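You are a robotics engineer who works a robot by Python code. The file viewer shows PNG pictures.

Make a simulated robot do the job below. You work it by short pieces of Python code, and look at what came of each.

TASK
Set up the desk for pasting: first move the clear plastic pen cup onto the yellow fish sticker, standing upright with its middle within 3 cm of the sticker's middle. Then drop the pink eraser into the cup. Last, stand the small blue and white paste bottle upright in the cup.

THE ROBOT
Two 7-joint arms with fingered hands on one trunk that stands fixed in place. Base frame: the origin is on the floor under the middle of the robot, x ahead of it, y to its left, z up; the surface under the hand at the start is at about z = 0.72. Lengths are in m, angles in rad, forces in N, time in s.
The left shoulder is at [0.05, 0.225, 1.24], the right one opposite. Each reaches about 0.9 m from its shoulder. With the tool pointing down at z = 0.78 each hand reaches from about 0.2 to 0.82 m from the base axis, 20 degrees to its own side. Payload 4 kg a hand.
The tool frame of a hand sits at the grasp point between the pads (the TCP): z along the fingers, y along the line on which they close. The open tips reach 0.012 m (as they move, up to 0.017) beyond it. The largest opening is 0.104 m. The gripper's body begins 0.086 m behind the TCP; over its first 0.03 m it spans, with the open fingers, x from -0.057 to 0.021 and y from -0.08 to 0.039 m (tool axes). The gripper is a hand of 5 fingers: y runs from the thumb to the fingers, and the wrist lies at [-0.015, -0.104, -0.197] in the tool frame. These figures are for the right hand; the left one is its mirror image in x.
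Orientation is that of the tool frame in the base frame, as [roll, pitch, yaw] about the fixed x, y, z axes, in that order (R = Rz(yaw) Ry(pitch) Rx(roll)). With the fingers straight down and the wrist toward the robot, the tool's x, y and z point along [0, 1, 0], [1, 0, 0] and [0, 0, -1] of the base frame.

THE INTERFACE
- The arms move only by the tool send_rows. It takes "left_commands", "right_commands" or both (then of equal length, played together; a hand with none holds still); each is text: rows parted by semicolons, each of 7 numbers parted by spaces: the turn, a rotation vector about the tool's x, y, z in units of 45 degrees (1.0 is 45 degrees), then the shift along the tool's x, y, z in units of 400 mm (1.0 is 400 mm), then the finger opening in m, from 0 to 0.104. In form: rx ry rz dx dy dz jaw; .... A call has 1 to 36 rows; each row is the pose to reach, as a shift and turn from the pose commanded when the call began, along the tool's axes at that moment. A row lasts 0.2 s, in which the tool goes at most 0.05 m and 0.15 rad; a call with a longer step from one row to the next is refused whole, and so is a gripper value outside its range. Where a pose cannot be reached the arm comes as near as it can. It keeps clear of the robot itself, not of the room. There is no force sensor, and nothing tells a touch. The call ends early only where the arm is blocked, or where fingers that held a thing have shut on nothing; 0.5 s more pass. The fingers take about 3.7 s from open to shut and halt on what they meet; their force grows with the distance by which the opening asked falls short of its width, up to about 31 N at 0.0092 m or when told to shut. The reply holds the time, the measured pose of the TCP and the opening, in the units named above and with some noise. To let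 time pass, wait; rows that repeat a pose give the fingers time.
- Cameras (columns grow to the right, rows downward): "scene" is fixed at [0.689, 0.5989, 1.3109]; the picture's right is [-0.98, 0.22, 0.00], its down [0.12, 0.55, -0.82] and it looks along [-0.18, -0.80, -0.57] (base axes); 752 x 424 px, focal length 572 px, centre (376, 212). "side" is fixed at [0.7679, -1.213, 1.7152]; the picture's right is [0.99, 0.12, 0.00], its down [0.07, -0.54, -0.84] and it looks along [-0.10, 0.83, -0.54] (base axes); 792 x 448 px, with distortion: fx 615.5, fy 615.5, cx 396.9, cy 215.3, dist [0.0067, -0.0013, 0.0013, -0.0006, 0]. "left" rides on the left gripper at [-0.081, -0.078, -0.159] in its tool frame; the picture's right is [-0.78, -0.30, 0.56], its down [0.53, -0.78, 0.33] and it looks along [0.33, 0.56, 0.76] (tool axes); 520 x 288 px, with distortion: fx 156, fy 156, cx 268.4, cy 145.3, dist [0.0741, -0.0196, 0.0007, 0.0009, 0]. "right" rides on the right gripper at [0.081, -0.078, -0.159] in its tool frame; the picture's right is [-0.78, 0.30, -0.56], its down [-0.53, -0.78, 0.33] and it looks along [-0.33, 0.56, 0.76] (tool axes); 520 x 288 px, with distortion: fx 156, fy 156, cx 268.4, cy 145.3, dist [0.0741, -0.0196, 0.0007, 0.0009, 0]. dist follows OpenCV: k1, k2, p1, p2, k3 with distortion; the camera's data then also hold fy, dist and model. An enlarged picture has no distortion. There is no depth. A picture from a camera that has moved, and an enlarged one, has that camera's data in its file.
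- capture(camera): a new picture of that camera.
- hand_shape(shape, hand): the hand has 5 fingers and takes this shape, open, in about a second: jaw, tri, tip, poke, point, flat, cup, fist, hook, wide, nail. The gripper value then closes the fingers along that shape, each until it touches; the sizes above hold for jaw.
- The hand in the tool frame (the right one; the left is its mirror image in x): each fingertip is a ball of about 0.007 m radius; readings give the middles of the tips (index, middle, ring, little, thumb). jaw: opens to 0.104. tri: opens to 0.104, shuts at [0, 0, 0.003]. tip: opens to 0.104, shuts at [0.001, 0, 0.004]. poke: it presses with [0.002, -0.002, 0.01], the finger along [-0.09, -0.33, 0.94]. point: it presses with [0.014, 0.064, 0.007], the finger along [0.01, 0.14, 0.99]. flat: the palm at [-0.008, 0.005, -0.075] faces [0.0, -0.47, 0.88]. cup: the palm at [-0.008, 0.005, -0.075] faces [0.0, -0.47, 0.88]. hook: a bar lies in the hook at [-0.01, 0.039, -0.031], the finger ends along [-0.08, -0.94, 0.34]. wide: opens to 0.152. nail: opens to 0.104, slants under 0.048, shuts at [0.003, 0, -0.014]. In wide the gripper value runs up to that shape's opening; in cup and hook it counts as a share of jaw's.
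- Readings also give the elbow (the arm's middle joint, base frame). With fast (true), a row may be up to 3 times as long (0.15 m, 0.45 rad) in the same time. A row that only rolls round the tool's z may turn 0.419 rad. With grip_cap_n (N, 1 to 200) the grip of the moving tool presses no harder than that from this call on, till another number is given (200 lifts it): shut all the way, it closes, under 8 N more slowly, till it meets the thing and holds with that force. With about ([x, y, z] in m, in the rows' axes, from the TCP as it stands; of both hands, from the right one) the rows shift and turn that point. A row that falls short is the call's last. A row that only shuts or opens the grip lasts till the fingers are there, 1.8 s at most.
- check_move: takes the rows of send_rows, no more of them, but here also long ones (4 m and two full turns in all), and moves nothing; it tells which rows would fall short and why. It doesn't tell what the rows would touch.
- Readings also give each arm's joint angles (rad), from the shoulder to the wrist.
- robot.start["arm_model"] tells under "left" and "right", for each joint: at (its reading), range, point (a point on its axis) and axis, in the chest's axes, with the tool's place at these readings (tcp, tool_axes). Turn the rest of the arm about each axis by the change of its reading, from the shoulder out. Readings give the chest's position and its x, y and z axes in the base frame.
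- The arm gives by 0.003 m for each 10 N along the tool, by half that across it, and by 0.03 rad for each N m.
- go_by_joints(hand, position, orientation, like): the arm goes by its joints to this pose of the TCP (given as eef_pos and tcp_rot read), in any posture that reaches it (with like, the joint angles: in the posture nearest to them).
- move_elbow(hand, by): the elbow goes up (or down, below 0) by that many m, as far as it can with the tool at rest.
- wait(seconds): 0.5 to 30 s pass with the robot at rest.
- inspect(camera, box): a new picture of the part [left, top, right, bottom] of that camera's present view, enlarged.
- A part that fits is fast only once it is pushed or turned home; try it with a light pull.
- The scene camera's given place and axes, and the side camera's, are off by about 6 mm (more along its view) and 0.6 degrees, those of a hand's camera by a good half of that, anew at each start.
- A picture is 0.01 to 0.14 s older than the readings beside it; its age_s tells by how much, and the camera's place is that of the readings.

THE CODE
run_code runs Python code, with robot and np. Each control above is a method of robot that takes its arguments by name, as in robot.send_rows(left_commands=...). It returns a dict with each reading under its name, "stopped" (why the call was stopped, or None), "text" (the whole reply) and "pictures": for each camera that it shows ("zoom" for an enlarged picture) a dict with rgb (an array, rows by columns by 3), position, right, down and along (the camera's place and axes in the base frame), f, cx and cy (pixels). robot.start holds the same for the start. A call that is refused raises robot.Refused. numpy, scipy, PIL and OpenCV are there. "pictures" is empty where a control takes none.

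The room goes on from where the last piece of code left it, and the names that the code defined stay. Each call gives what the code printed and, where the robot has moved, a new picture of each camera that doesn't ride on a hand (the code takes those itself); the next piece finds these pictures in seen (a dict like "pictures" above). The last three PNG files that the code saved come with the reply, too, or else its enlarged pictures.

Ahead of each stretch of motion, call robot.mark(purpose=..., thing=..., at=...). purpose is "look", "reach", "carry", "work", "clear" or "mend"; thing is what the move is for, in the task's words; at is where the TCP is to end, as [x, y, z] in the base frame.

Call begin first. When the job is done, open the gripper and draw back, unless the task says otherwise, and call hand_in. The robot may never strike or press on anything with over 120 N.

Request:
begin()

```text
The code runs in /workdir/runs/start0.
time_s: 0.0
left_eef_pos: [0.6034, 0.2227, 1.0427]
left_tcp_rot: [3.14, 0.002, 1.571]
left_width: 0.1032
left_shape: jaw
left_fingertips: [[-0.0058, 0.0589, 0.0031], [0.011, 0.0586, 0.0036], [0.028, 0.0596, 0.0002], [0.0436, 0.057, -0.0188], [0.0004, -0.0592, 0.0017]]
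left_joint angles: [0.93, 0.679, -0.681, 1.817, 0.702, -1.597, 0.681]
left_elbow: [0.281, 0.4337, 1.0857]
right_eef_pos: [0.5859, -0.2216, 1.0253]
right_tcp_rot: [-3.141, 0.001, 1.57]
right_width: 0.1035
right_shape: jaw
right_fingertips: [[0.0054, 0.0575, 0.0033], [-0.0113, 0.0598, 0.0041], [-0.0283, 0.0589, 0.0], [-0.043, 0.0582, -0.0188], [-0.0003, -0.0583, 0.0015]]
right_joint angles: [0.836, 0.672, -0.621, 1.885, 0.654, -1.616, 0.677]
right_elbow: [0.2692, -0.4358, 1.0626]
chest position: [0.0008, -0.0002, 1.2411]
chest axes: [[1.0, 0.0, 0.0], [0.0, 1.0, 0.0], [0.0, 0.0, 1.0]]
at 0 s; pictures: scene, side
```

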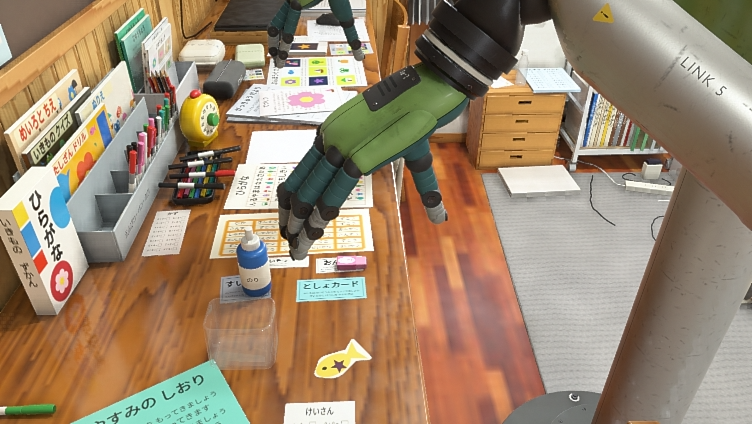

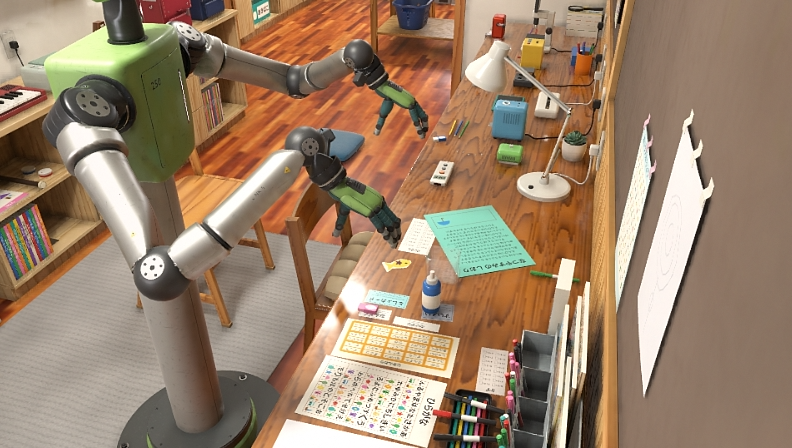

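```python
import numpy as np, cv2, json
from PIL import Image
print(robot.start.keys())
for k,v in robot.start['pictures'].items():
    print(k,{a:b for a,b in v.items() if a!='rgb'})
print(robot.start['arm_model'])
z1=robot.inspect(camera='scene',box=[180,210,400,400])
z2=robot.inspect(camera='side',box=[345,235,475,335])
for n,z in (('z1',z1),('z2',z2)):
    p=z['pictures']['zoom']
    print({a:b for a,b in p.items() if a!='rgb'},p['rgb'].shape)
    Image.fromarray(p['rgb']).save(n+'.png')
```

```text
dict_keys(['stopped', 'text', 'time_s', 'left_eef_pos', 'left_tcp_rot', 'left_width', 'left_shape', 'left_fingertips', 'left_joint angles', 'left_elbow', 'right_eef_pos', 'right_tcp_rot', 'right_width', 'right_shape', 'right_fingertips', 'right_joint angles', 'right_elbow', 'chest position', 'chest axes', 'pictures', 'arm_model'])
scene {'position': array([0.689 , 0.5989, 1.3109]), 'right': array([-0.9765,  0.2156,  0.    ]), 'down': array([ 0.1224,  0.5543, -0.8233]), 'along': array([-0.1775, -0.8039, -0.5676]), 'f': 571.7, 'cx': 376.0, 'cy': 212.0, 'age_s': 0.095}
right {'position': array([ 0.5073, -0.1403,  1.1829]), 'right': array([ 0.2972, -0.7757,  0.5568]), 'down': array([-0.7769, -0.5354, -0.3311]), 'along': array([ 0.555 , -0.3341, -0.7618]), 'f': 156.0, 'cx': 268.4, 'cy': 145.3, 'fy': 156.0, 'dist': array([ 0.0741, -0.0196,  0.0007,  0.0009,  0.    ]), 'model': 'radial', 'age_s': 0.112}
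left {'position': array([0.5248, 0.1411, 1.2006]), 'right': array([-0.2961, -0.7766, -0.5561]), 'down': array([-0.7776,  0.5341, -0.3317]), 'along': array([ 0.5546,  0.3342, -0.762 ]), 'f': 156.0, 'cx': 268.4, 'cy': 145.3, 'fy': 156.0, 'dist': array([ 0.0741, -0.0196,  0.0007,  0.0009,  0.    ]), 'model': 'radial', 'age_s': 0.115}
side {'position': array([ 0.7679, -1.213 ,  1.7152]), 'right': array([0.9922, 0.1249, 0.    ]), 'down': array([ 0.0676, -0.5373, -0.8407]), 'along': array([-0.105 ,  0.8341, -0.5415]), 'f': 615.5, 'cx': 396.9, 'cy': 215.3, 'fy': 615.5, 'dist': array([ 0.0067, -0.0013,  0.0013, -0.0006,  0.    ]), 'model': 'radial', 'age_s': 0.088}
{'left': {'at': [0.93061, 0.67911, -0.68138, 1.81759, 0.7018, -1.59698, 0.68068], 'range': [[-1.15192, 2.96706], [-0.40143, 2.56563], [-2.56563, 2.56563], [0.03491, 2.51327], [-2.86234, 2.86234], [-2.00713, 2.00713], [-3.00197, 3.00197]], 'point': [[0.05, 0.155, 0.0], [0.05, 0.225, 0.0], [0.1155, 0.291, -0.0488], [0.284, 0.4351, -0.155], [0.3639, 0.3785, -0.1105], [0.4997, 0.2374, -0.0009], [0.5327, 0.2374, -0.0449]], 'axis': [[0.0, -1.0, 0.0], [0.5974, 0.0, 0.8019], [-0.624, -0.6282, 0.4648], [0.015, -0.6043, -0.7966], [-0.6052, 0.6287, -0.4884], [-0.5024, -0.7775, -0.3783], [-0.6015, -0.0001, 0.7989]], 'slides': [False, False, False, False, False, False, False], 'tcp': [0.604, 0.2224, -0.1982], 'tool_axes': [[-0.0004, 1.0, -0.0002], [1.0, 0.0004, -0.0004], [-0.0004, -0.0002, -1.0]]}, 'right': {'at': [0.83654, 0.67248, -0.62169, 1.88461, 0.65397, -1.61583, 0.67684], 'range': [[-1.15192, 2.96706], [-0.40143, 2.56563], [-2.56563, 2.56563], [0.03491, 2.51327], [-2.86234, 2.86234], [-2.00713, 2.00713], [-3.00197, 3.00197]], 'point': [[0.05, -0.155, 0.0], [0.05, -0.225, 0.0], [0.111, -0.2904, -0.055], [0.2695, -0.4339, -0.1762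], [0.3484, -0.3769, -0.1307], [0.4819, -0.2365, -0.0175], [0.515, -0.2365, -0.0614]], 'axis': [[0.0, -1.0, 0.0], [-0.67, 0.0, -0.7423], [0.5807, -0.623, -0.5241], [0.0143, -0.6359, 0.7717], [0.595, 0.6257, 0.5045], [0.5002, -0.7796, 0.3769], [0.6017, 0.0, -0.7987]], 'slides': [False, False, False, False, False, False, False], 'tcp': [0.5864, -0.2215, -0.2148], 'tool_axes': [[0.0001, 1.0, 0.0], [1.0, -0.0001, -0.0001], [-0.0001, 0.0, -1.0]]}}
{'position': array([0.689 , 0.5989, 1.3109]), 'right': array([-0.9765,  0.2156,  0.    ]), 'down': array([ 0.1224,  0.5543, -0.8233]), 'along': array([-0.1775, -0.8039, -0.5676]), 'f': 1275.8, 'cx': 567.9, 'cy': 4.5, 'age_s': 0.095} (424, 752, 3)
{'position': array([ 0.7679, -1.213 ,  1.7152]), 'right': array([0.9922, 0.1249, 0.    ]), 'down': array([ 0.0676, -0.5373, -0.8407]), 'along': array([-0.105 ,  0.8341, -0.5415]), 'f': 2756.0, 'cx': 337.2, 'cy': -88.4, 'age_s': 0.088} (447, 792, 3)
at 0 s; pictures: z1.png, z2.png
```

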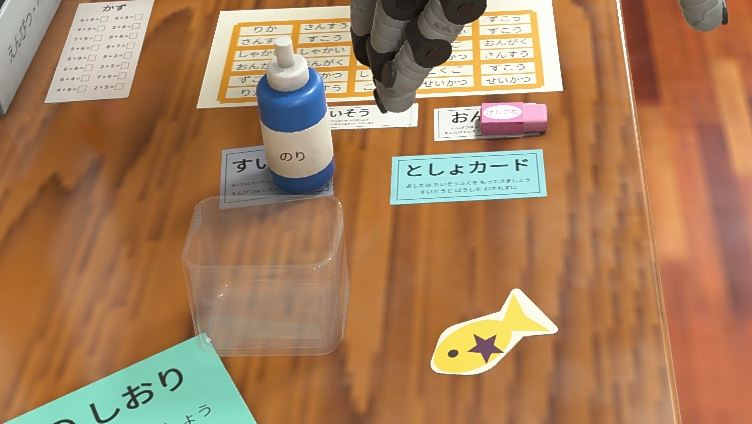

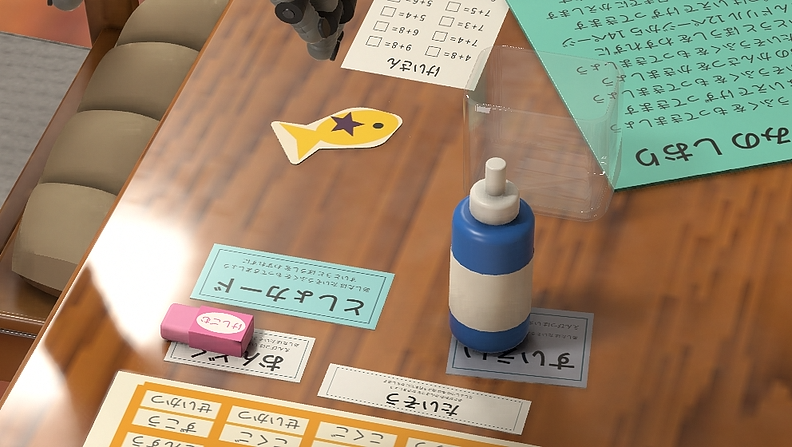

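```python
def save(p,n,scale=1):
    im=Image.fromarray(p['rgb'])
    if scale!=1: im=im.resize((int(im.width*scale),int(im.height*scale)),Image.LANCZOS)
    im.save(n+'.png')
def zoom(cam,box,n=None,scale=1):
    p=robot.inspect(camera=cam,box=box)['pictures']['zoom']
    if n: save(p,n,scale)
    return p
Z1=z1['pictures']['zoom'];Z2=z2['pictures']['zoom']
Z3=zoom('scene',[170,285,320,375],'z3',1.5)
Z4=zoom('side',[385,240,490,300],'z4',1.5)
save(robot.start['pictures']['right'],'r0',2)
```

```text
at 0 s; pictures: z3.png, z4.png, r0.png
```

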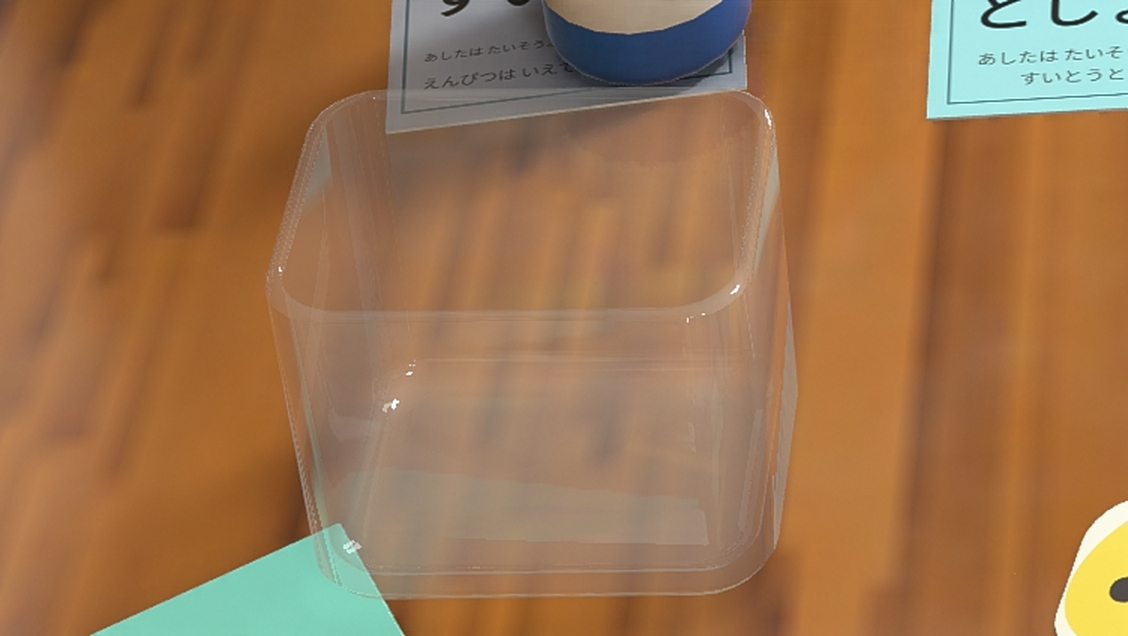

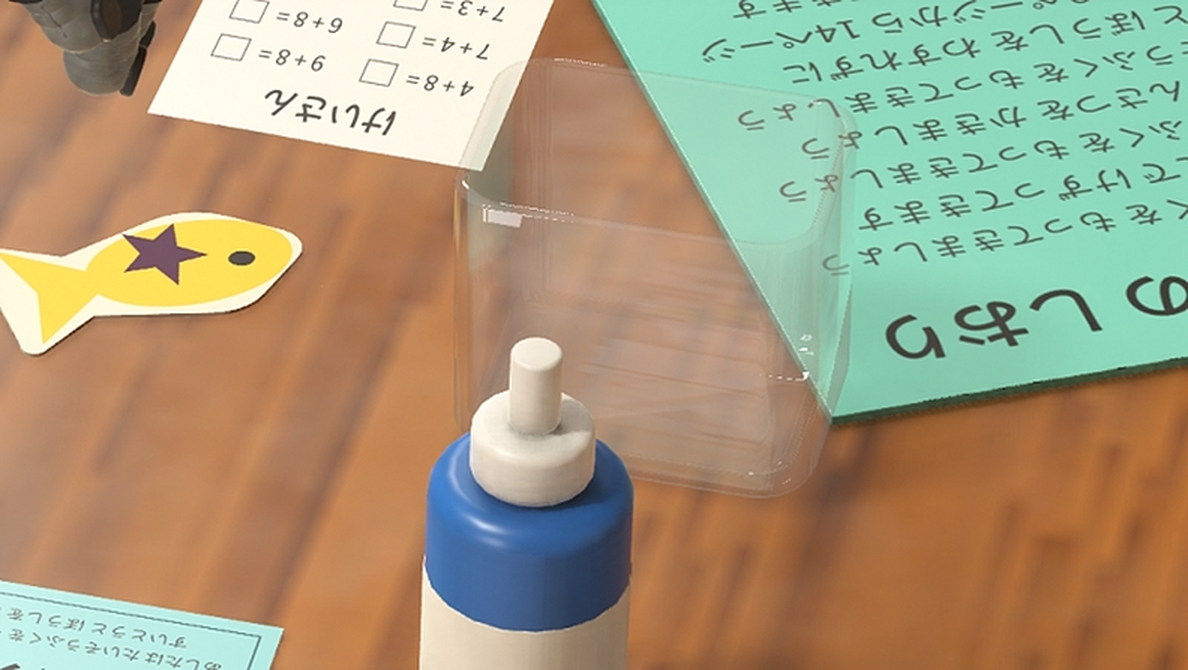

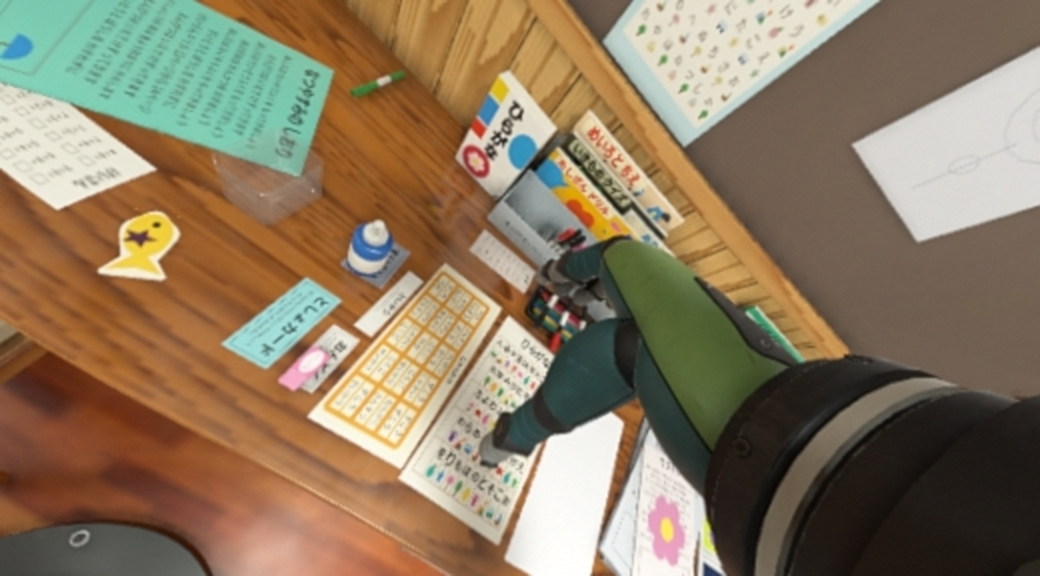

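```python
def ray(p,u,v):
    if 'dist' in p and p['dist'] is not None:
        K=np.array([[p['f'],0,p['cx']],[0,p.get('fy',p['f']),p['cy']],[0,0,1]])
        x,y=cv2.undistortPoints(np.array([[[u,v]]],float),K,np.array(p['dist'],float))[0,0]
    else:
        x=(u-p['cx'])/p['f'];y=(v-p['cy'])/p['f']
    d=np.array(p['along'])+x*np.array(p['right'])+y*np.array(p['down'])
    return np.array(p['position']),d/np.linalg.norm(d)
def onz(p,u,v,z):
    o,d=ray(p,u,v);return o+d*(z-o[2])/d[2]
def tri(*obs):
    A=np.zeros((3,3));b=np.zeros(3);rs=[ray(*o) for o in obs]
    for o,d in rs:
        M=np.eye(3)-np.outer(d,d);A+=M;b+=M@o
    X=np.linalg.solve(A,b)
    return X,[float(np.linalg.norm(np.cross(X-o,d))) for o,d in rs]
def proj(p,X):
    X=np.atleast_2d(X)-p['position']
    c=np.stack([X@p['right'],X@p['down'],X@p['along']],1)
    x=c[:,0]/c[:,2];y=c[:,1]/c[:,2]
    if 'dist' in p and p['dist'] is not None:
        k1,k2,p1,p2,k3=p['dist'];r2=x*x+y*y;k=1+k1*r2+k2*r2**2+k3*r2**3
        x,y=x*k+2*p1*x*y+p2*(r2+2*x*x),y*k+p1*(r2+2*y*y)+2*p2*x*y
    return np.stack([p['cx']+p['f']*x,p['cy']+p.get('fy',p['f'])*y],1)
np.set_printoptions(precision=4,suppress=True)
pts={'eye':((453,353),(378,126)),'star':((485,347),(346,124)),'c1':((391,157),(375,330)),'c2':((543,149),(190,298)),'c3':((547,197),(214,244)),'c4':((390,204),(394,273)),
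'tip':((282,40),(496,163)),'green':((204,334),(614,188)),'tail1':((516,289),(293,164)),'tail2':((558,330),(272,123))}
for k,(a,b) in pts.items():
    X,e=tri((Z1,*a),(Z2,*b));print(k,X,np.round(e,4),onz(Z1,*a,0.72),onz(Z2,*b,0.72))
ZR=zoom('right',[30,50,240,210],'zr',2)
save(robot.start['pictures']['left'],'l0',2)
print({a:b for a,b in ZR.items() if a!='rgb'},ZR['rgb'].shape)
```

```text
eye [0.6374 0.0935 0.7161] [0.0095 0.0095] [0.6472 0.0979 0.72  ] [0.6284 0.0893 0.72  ]
star [0.6182 0.0929 0.7159] [0.0095 0.0095] [0.6282 0.0976 0.72  ] [0.6093 0.0888 0.72  ]
c1 [ 0.6557 -0.0875  0.7163] [0.0088 0.0088] [ 0.6646 -0.0821  0.72  ] [ 0.6472 -0.0912  0.72  ]
c2 [ 0.5507 -0.0746  0.7155] [0.0078 0.0078] [ 0.5597 -0.0675  0.72  ] [ 0.5437 -0.0778  0.72  ]
c3 [ 0.557  -0.0267  0.7148] [0.0086 0.0086] [ 0.5668 -0.0193  0.72  ] [ 0.5493 -0.0308  0.72  ]
c4 [ 0.661  -0.0397  0.7168] [0.009 0.009] [ 0.6702 -0.0352  0.72  ] [ 0.6523 -0.043   0.72  ]
tip [ 0.7168 -0.0804  0.8318] [0.0085 0.0085] [ 0.7338 -0.2384  0.72  ] [0.7008 0.0625 0.72  ]
green [0.7798 0.051  0.7189] [0.0097 0.0097] [0.7895 0.0519 0.72  ] [0.7702 0.0477 0.72  ]
tail1 [0.5919 0.051  0.7153] [0.0094 0.0094] [0.6021 0.0569 0.72  ] [0.5833 0.0467 0.72  ]
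tail2 [0.5736 0.0886 0.7151] [0.009 0.009] [0.5836 0.0942 0.72  ] [0.5654 0.0843 0.72  ]
{'position': array([ 0.5073, -0.1403,  1.1829]), 'right': array([ 0.2972, -0.7757,  0.5568]), 'down': array([-0.7769, -0.5354, -0.3311]), 'along': array([ 0.555 , -0.3341, -0.7618]), 'f': 287.4, 'cx': 492.8, 'cy': 171.4, 'age_s': 0.112} (289, 520, 3)
at 0 s; pictures: zr.png, l0.png
```

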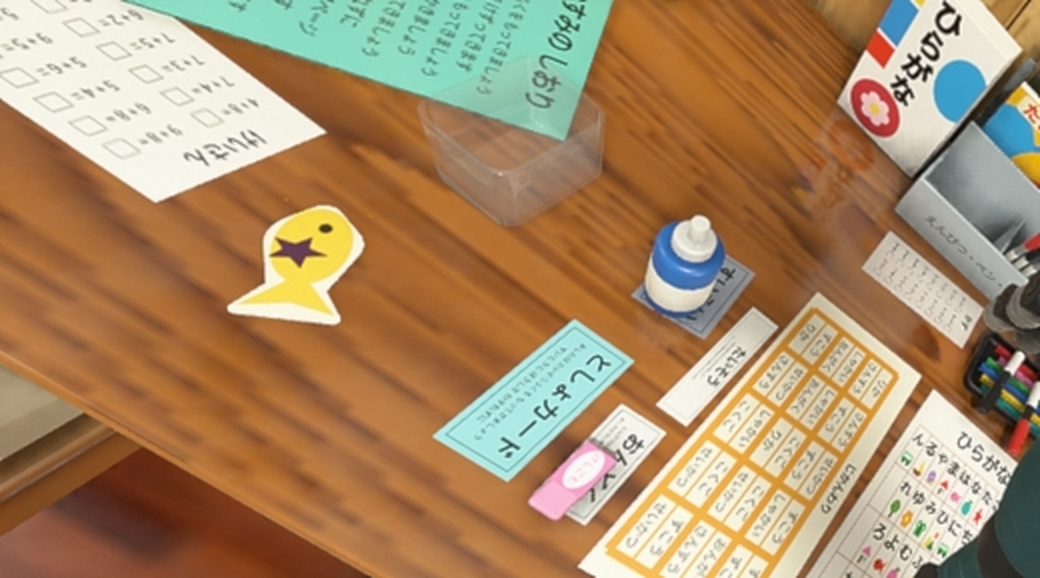

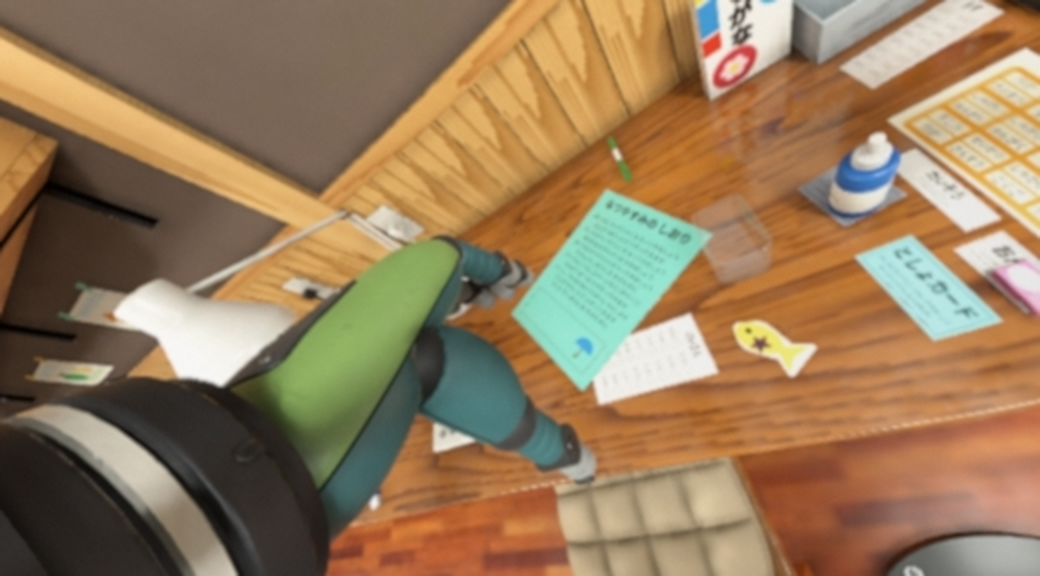

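```python
ZL=zoom('left',[290,50,520,210],'zl',2)
print({a:b for a,b in ZL.items() if a!='rgb'},ZL['rgb'].shape)
def rect(p,z=0.72,x0=0.48,x1=0.95,y0=-0.35,y1=0.35,res=0.0007):
    ys=np.arange(y1,y0,-res);xs=np.arange(x1,x0,-res)
    Y,X=np.meshgrid(ys,xs)
    P=np.stack([X.ravel(),Y.ravel(),np.full(X.size,z)],1)
    uv=proj(p,P).reshape(*X.shape,2).astype(np.float32)
    return cv2.remap(p['rgb'],uv[...,0]-0.5,uv[...,1]-0.5,cv2.INTER_CUBIC)
a=[rect(p,x0=0.5,x1=0.85,y0=-0.2,y1=0.25) for p in (Z1,Z2,ZL,ZR)]
Image.fromarray(np.vstack([np.hstack(a[:2]),np.hstack(a[2:])])).save('rect.png')
```

```text
{'position': array([0.5248, 0.1411, 1.2006]), 'right': array([-0.2961, -0.7766, -0.5561]), 'down': array([-0.7776,  0.5341, -0.3317]), 'along': array([ 0.5546,  0.3342, -0.762 ]), 'f': 287.2, 'cx': 22.6, 'cy': 171.2, 'age_s': 0.115} (289, 520, 3)
at 0 s; pictures: zl.png, rect.png
```

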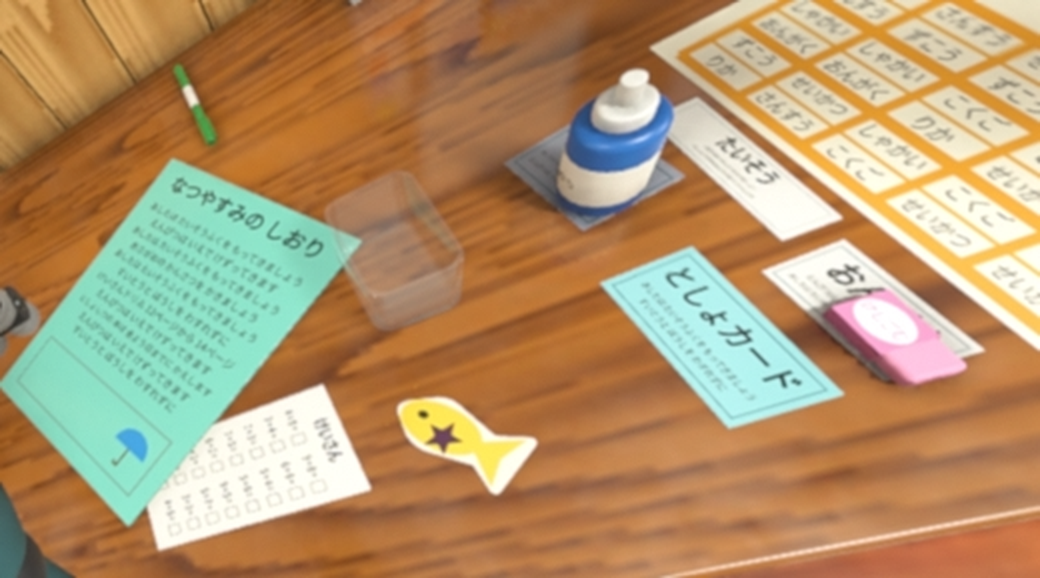

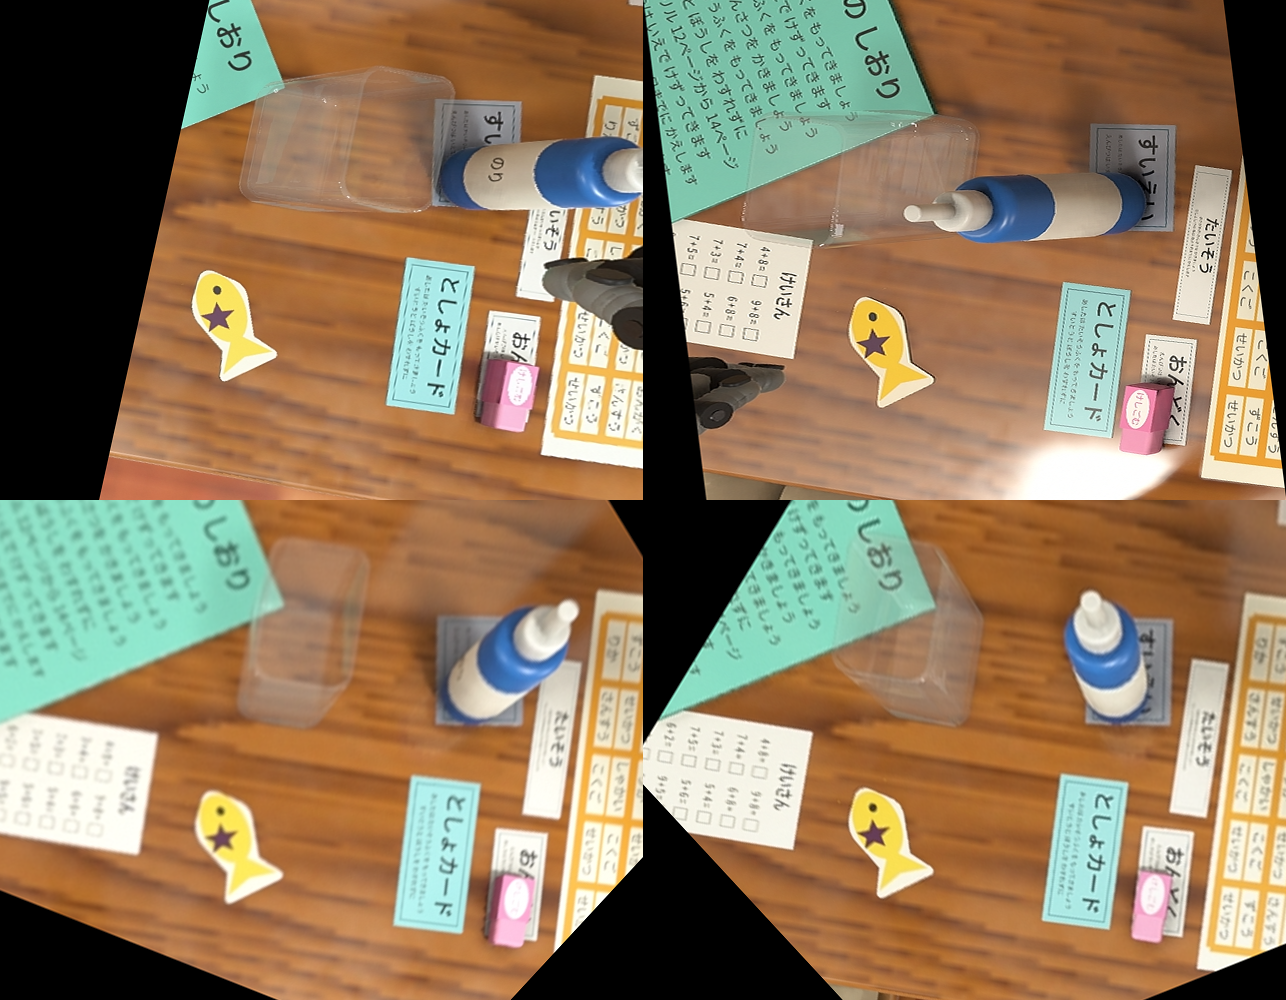

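```python
from scipy.optimize import least_squares
from scipy.spatial.transform import Rotation as Rot
oR=dict(eye=(326,229),star=(296,252),c1=(634,361),c2=(508,481),c3=(433,435),c4=(575,319),tip=(701,222),green=(566,140),tail1=(341,324),tail2=(228,310))
oL=dict(eye=(423,414),star=(443,439),c1=(693,246),c2=(844,394),c3=(729,428),c4=(600,283),tip=(635,77),green=(361,241),tail1=(538,438),tail2=(496,494))
names=list(pts)
def adj(p,c):
    # c: rotation (cam axes) 3, translation (cam axes) 3
    R=np.stack([p['right'],p['down'],p['along']],1)
    q=dict(p);R2=R@Rot.from_rotvec(c[:3]).as_matrix()
    q['right'],q['down'],q['along']=R2.T
    q['position']=p['position']+R@c[3:6];return q
cams=[Z1,Z2,ZL,ZR]
obs=[np.array([pts[k][0] for k in names],float),np.array([pts[k][1] for k in names],float),np.array([oL[k] for k in names])/2,np.array([oR[k] for k in names])/2]
sig=[1.2,1.5,0.7,0.7]
X0=np.array([tri((Z1,*pts[k][0]),(Z2,*pts[k][1]))[0] for k in names])
def res(v):
    C=v[:24].reshape(4,6);zt=v[24];X=v[25:].reshape(-1,3);r=[]
    for i in range(4):
        r.append(((proj(adj(cams[i],C[i]),X)-obs[i])/sig[i]).ravel())
        s=1 if i<2 else 0.55
        r.append(C[i,:3]/(0.007*s));r.append(C[i,3:]/(np.array([0.004,0.004,0.007])*s))
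    for j,k in enumerate(names):
        if k not in('tip','green'): r.append([(X[j,2]-zt)/0.0004])
    r.append([(zt-0.72)/0.006])
    return np.concatenate(r)
s=least_squares(res,np.r_[np.zeros(24),0.72,X0.ravel()])
C=s.x[:24].reshape(4,6);print(C,s.x[24],s.cost)
cov=np.linalg.inv(s.jac.T@s.jac);print(np.sqrt(np.diag(cov))[24:31])
for k,X in zip(names,s.x[25:].reshape(-1,3)):print(k,X)
Z5=zoom('scene',[225,220,295,305],'z5',1.5)
Z6=zoom('scene',[320,245,385,282],'z6',1.5)
Z7=zoom('side',[345,292,405,326],'z7',1.5)
```

```text
[[ 0.0029  0.0032 -0.0094  0.0059 -0.0001  0.0029]
 [ 0.0003  0.0044  0.0024  0.0013 -0.0012 -0.0028]
 [ 0.0034  0.0007  0.0024  0.0012 -0.0009  0.005 ]
 [ 0.0018 -0.0018  0.0017  0.0004 -0.0011 -0.004 ]] 0.717823210380503 13.854263439500038
[0.003  0.0022 0.002  0.003  0.0022 0.002  0.003 ]
eye [0.636  0.0955 0.7179]
star [0.6164 0.095  0.7178]
c1 [ 0.6538 -0.0857  0.7178]
c2 [ 0.5498 -0.0721  0.7178]
c3 [ 0.556  -0.0245  0.7178]
c4 [ 0.6598 -0.0379  0.7179]
tip [ 0.7157 -0.0785  0.8324]
green [0.7787 0.0511 0.7188]
tail1 [0.591  0.0519 0.7177]
tail2 [0.5723 0.0909 0.7179]
at 0 s; pictures: z5.png, z6.png, z7.png
```

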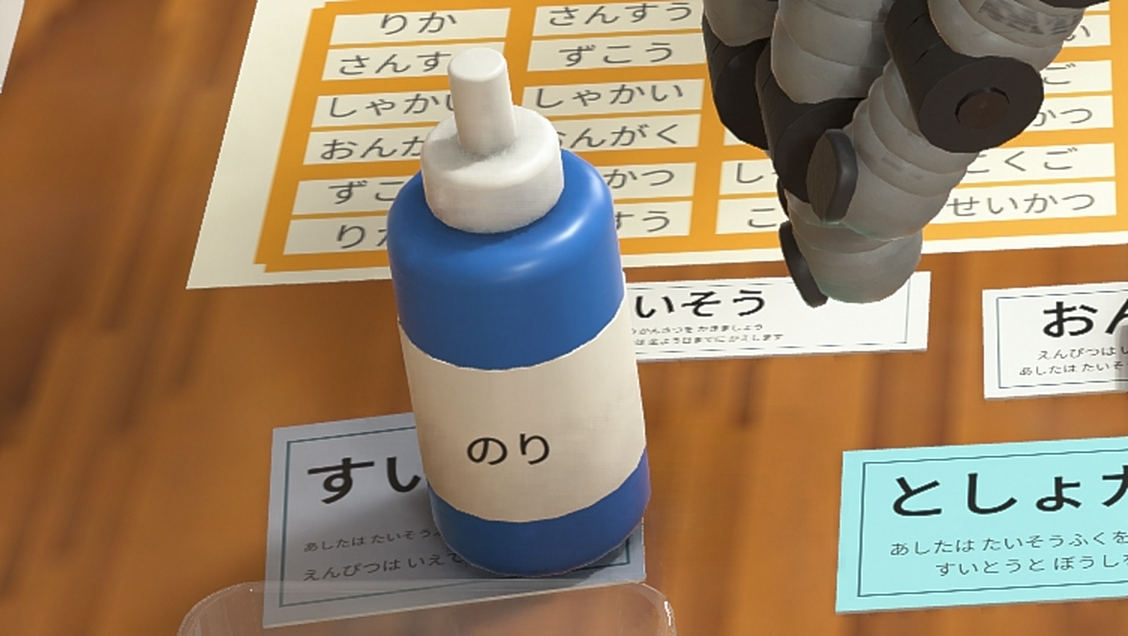

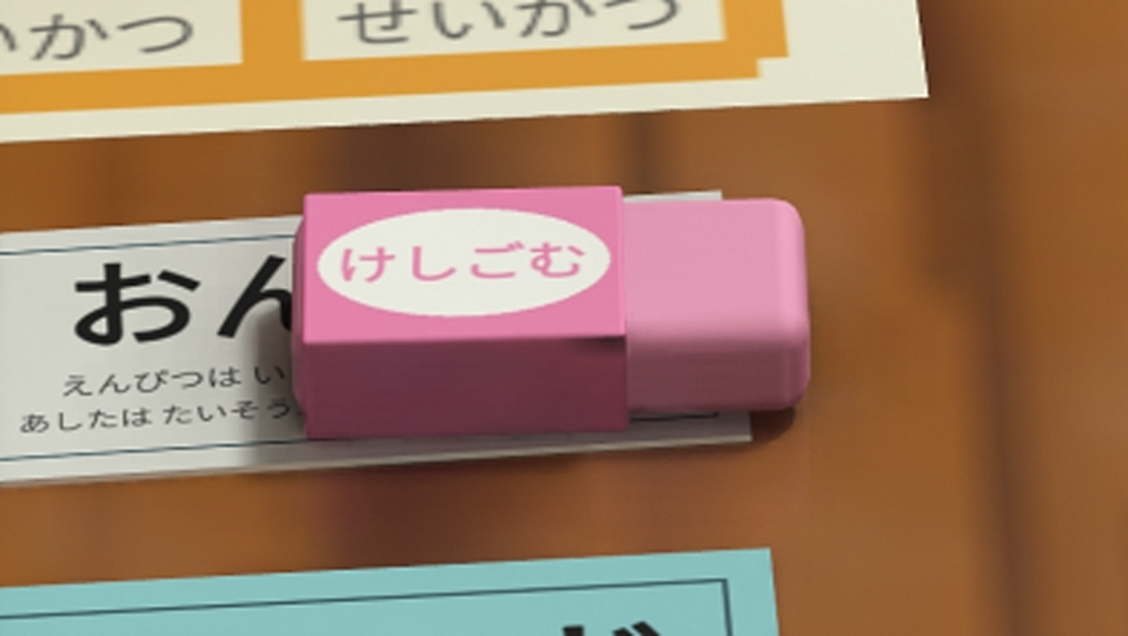

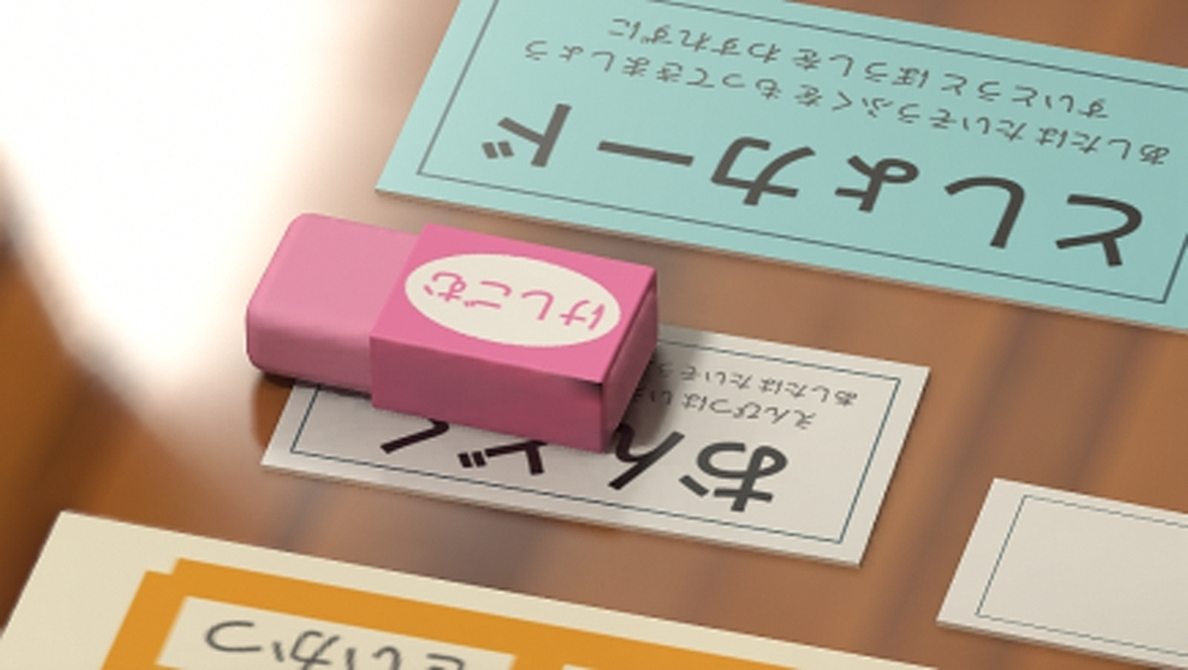

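```python
CAL={'scene':C[0],'side':C[1],'left':C[2],'right':C[3]}
ZT=0.7178
a3,a5,a6,a1=[adj(p,C[0]) for p in (Z3,Z5,Z6,Z1)]
a4,a7,a2=[adj(p,C[1]) for p in (Z4,Z7,Z2)]
aL=adj(ZL,C[2]);aR=adj(ZR,C[3])
f=lambda u,v:(u/1.5,v/1.5)
print('eraser sleeve corners')
for a,b in (((305,195),(604,383)),((621,186),(370,337)),((625,336),(429,223)),((303,343),(656,267))):
    print(tri((a6,*f(*a)),(a7,*f(*b))))
print('end',onz(a6,*f(803,205),0.731),onz(a6,*f(808,325),0.731),onz(a6,*f(292,300),0.728))
print('bottom',onz(a6,*f(307,438),ZT),onz(a6,*f(627,430),ZT),onz(a7,*f(373,406),ZT),onz(a7,*f(604,452),ZT))
def rrect(cx,cy,yaw,a,b,r,z,n=12):
    P=[]
    for i,(sx,sy) in enumerate(((1,1),(-1,1),(-1,-1),(1,-1))):
        t=np.linspace(0,np.pi/2,n)+i*np.pi/2
        P.append(np.stack([sx*(a/2-r)+r*np.cos(t),sy*(b/2-r)+r*np.sin(t)],1))
    P=np.vstack(P);c,s_=np.cos(yaw),np.sin(yaw)
    P=P@np.array([[c,s_],[-s_,c]])+[cx,cy]
    return np.c_[P,np.full(len(P),z)]
def dpoly(uv,Q):
    A=uv;B=np.roll(uv,-1,0);out=[]
    for q in Q:
        t=np.clip(((q-A)*(B-A)).sum(1)/(((B-A)**2).sum(1)+1e-9),0,1)
        out.append(np.linalg.norm(A+t[:,None]*(B-A)-q,axis=1).min())
    return np.array(out)
top3=np.array([(380,90),(550,89),(720,90),(765,103),(778,140),(762,230),(742,297),(690,321),(500,323),(340,322),(285,308),(266,280),(288,195),(315,120)])/1.5
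bot3=np.array([(400,598),(550,597),(700,595),(755,578),(778,545),(340,588),(797,400)])/1.5
top4=np.array([(550,58),(680,76),(810,97),(850,118),(505,75),(480,125),(457,180),(490,206),(570,220),(750,247),(810,235)])/1.5
bot4=np.array([(650,482),(750,497),(795,490),(815,470)])/1.5
topL=np.array([(325,213),(360,190),(402,171),(440,213),(463,255),(420,279),(380,296),(345,257)])/2
botL=np.array([(388,331),(425,318),(458,300)])/2
topR=np.array([(417,108),(470,80),(525,55),(570,83),(605,115)])/2
botR=np.array([(510,226),(470,200),(560,200),(602,168)])/2
def cres(v):
    cx,cy,yaw,a,b,r,h,a2_,b2_=v
    T=rrect(cx,cy,yaw,a,b,r,ZT+h);B=rrect(cx,cy,yaw,a2_,b2_,r,ZT)
    return np.concatenate([dpoly(proj(a3,T),top3)/3,dpoly(proj(a3,B),bot3)/3,dpoly(proj(a4,T),top4)/3,dpoly(proj(a4,B),bot4)/3,dpoly(proj(aL,T),topL),dpoly(proj(aL,B),botL),dpoly(proj(aR,T),topR),dpoly(proj(aR,B),botR)])
sc=least_squares(cres,[0.735,0.048,-0.18,0.085,0.06,0.01,0.08,0.083,0.058],x_scale=[.01,.01,.1,.01,.01,.01,.01,.01,.01])
print(sc.x,sc.cost)
CUP=sc.x
def draw(p,curves,scale=1.5,col=(255,0,0)):
    im=cv2.resize(p['rgb'],None,fx=scale,fy=scale,interpolation=cv2.INTER_CUBIC)
    for c in curves:
        cv2.polylines(im,[(proj(p,c)*scale*8).astype(np.int32)],True,col,1,cv2.LINE_AA,3)
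    return im
cx,cy,yaw,a,b,r,h,a2_,b2_=CUP
circ=lambda x,y,r,z:np.array([[x+r*np.cos(t),y+r*np.sin(t),z] for t in np.linspace(0,2*np.pi,48)])
bx,by=0.7157,-0.0785
cv=[rrect(cx,cy,yaw,a,b,r,ZT+h),rrect(cx,cy,yaw,a2_,b2_,r,ZT),circ(bx,by,0.022,ZT+.003),circ(bx,by,0.022,ZT+0.078),circ(bx,by,0.0125,ZT+0.086),circ(bx,by,0.0125,ZT+0.098),circ(bx,by,0.005,0.8324)]
Image.fromarray(draw(a1,cv)).save('o1.png');Image.fromarray(draw(a2,cv)).save('o2.png')
Image.fromarray(np.vstack([draw(aL,cv,2),draw(aR,cv,2)])).save('o3.png')
# sticker
im=rect(a1,ZT,0.55,0.68,0.03,0.14,0.0003)
m=((im[...,0]>225)&(im[...,1]>200)).astype(np.uint8)
cs,_=cv2.findContours(m,cv2.RETR_EXTERNAL,cv2.CHAIN_APPROX_NONE);c=max(cs,key=cv2.contourArea);M=cv2.moments(c)
print('centroid',0.68-M['m01']/M['m00']*.0003,0.14-M['m10']/M['m00']*.0003)
rr=cv2.minAreaRect(c);print(0.68-rr[0][1]*.0003,0.14-rr[0][0]*.0003,np.array(rr[1])*.0003,rr[2])
```

```text
eraser sleeve corners
(array([ 0.5852, -0.1169,  0.7294]), [0.00047131008115462074, 0.00047131008115471366])
(array([ 0.5559, -0.1122,  0.7295]), [0.00036521884078245147, 0.0003652188407825169])
(array([ 0.5596, -0.0906,  0.7295]), [0.000391292873385328, 0.0003912928733853919])
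(array([ 0.5887, -0.0955,  0.7296]), [0.000258950200447046, 0.0002589502004469903])
end [ 0.5397 -0.1043  0.731 ] [ 0.5428 -0.087   0.731 ] [ 0.5882 -0.1038  0.728 ]
bottom [ 0.5883 -0.096   0.7178] [ 0.5591 -0.0911  0.7178] [ 0.5562 -0.1116  0.7178] [ 0.5854 -0.1164  0.7178]
[ 0.7352  0.0491 -0.1848  0.0839  0.059   0.0105  0.0743  0.0822  0.0528] 29.932550907432187
centroid 0.612530577522622 0.08657835715915141
0.6149128723144532 0.08769817504882815 [0.0763 0.0431] 64.35899353027344
at 0 s; pictures: o1.png, o2.png, o3.png
```

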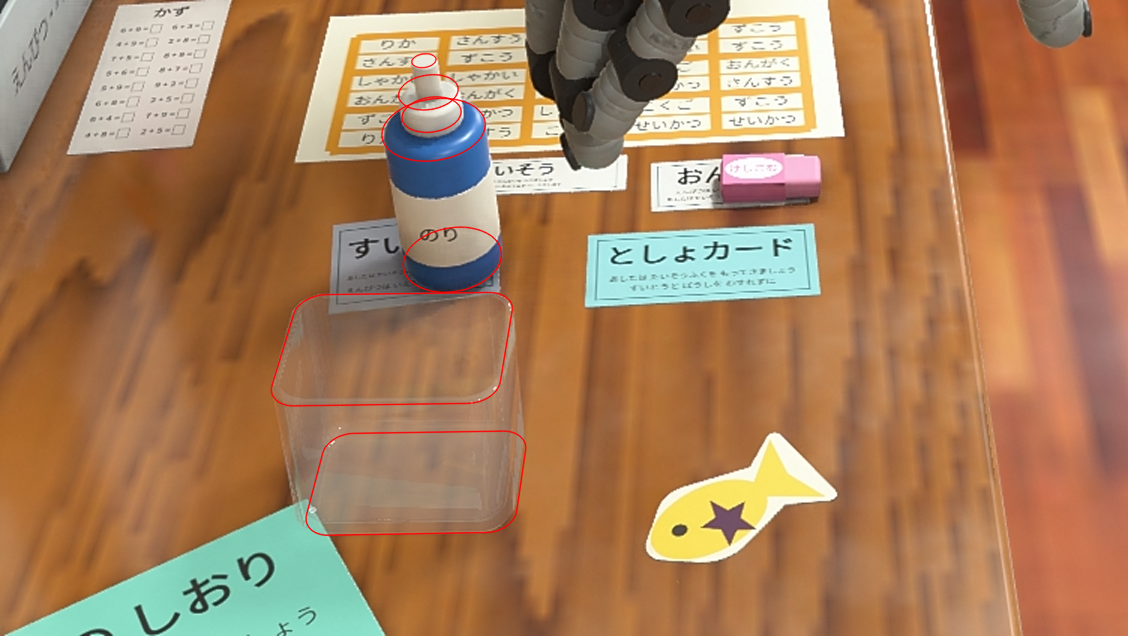

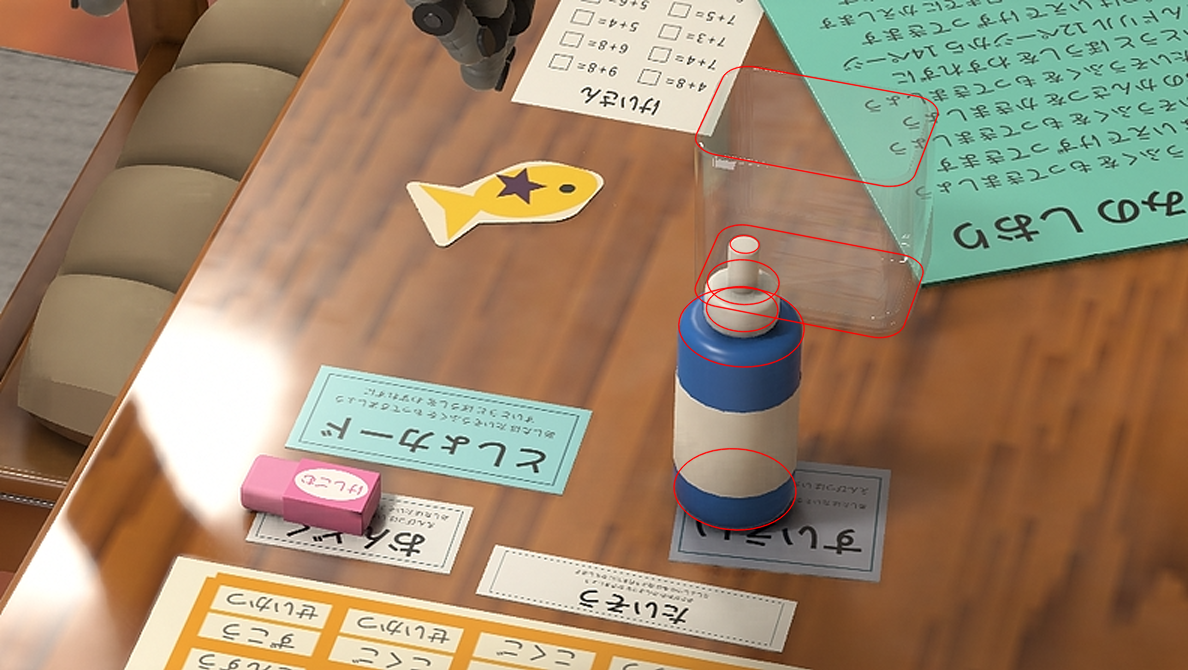

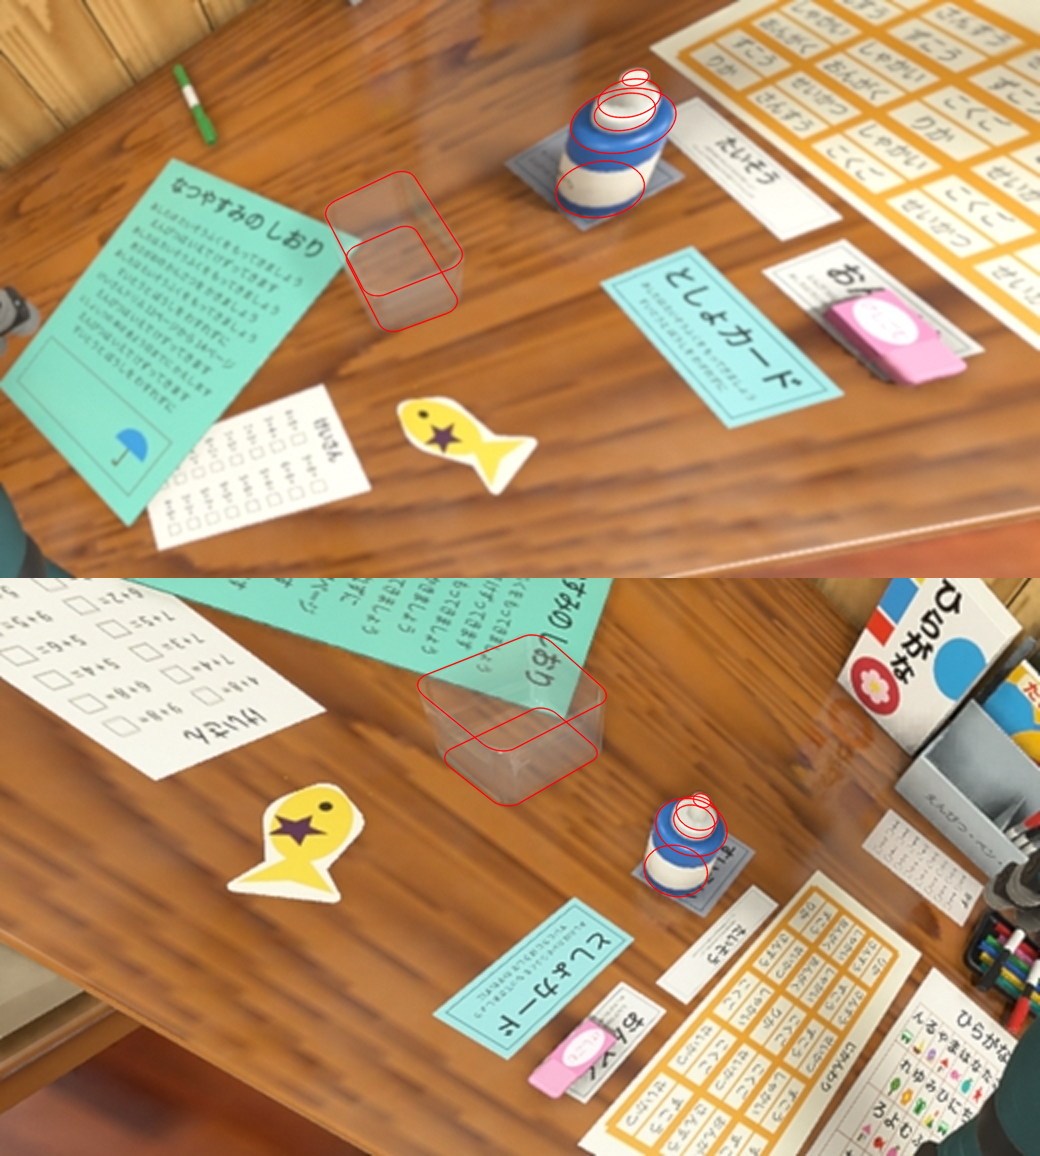

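```python
def RR(rpy): return Rot.from_euler('xyz',rpy).as_matrix()
st=robot.start
H=adj(zoom('scene',[230,90,500,270]),C[0])
pL=np.array(st['left_eef_pos']);RL=RR(st['left_tcp_rot'])
T=lambda P:np.array(P)@RL.T+pL
cv=[T([[0,y,-0.1],[0,y,0.02]]) for y in np.arange(-0.08,0.081,0.02)]+[T([[0,-0.08,z],[0,0.08,z]]) for z in np.arange(-0.1,0.021,0.02)]
im=draw(H,cv,1.6)
for q in proj(H,T(st['left_fingertips'])): cv2.circle(im,tuple((q*1.6).astype(int)),4,(0,255,255),-1)
Image.fromarray(im).save('h.png')
def enh(p,n,scale=1.5,k=3):
    im=cv2.resize(p['rgb'],None,fx=scale,fy=scale,interpolation=cv2.INTER_CUBIC).astype(float)
    g=im[...,2]
    d=g-cv2.GaussianBlur(g,(0,0),25)
    Image.fromarray(np.clip(128+k*d,0,255).astype(np.uint8)).save(n+'.png')
enh(Z3,'e3',k=5);enh(Z4,'e4',k=6)
```

```text
at 0 s; pictures: h.png, e3.png, e4.png
```

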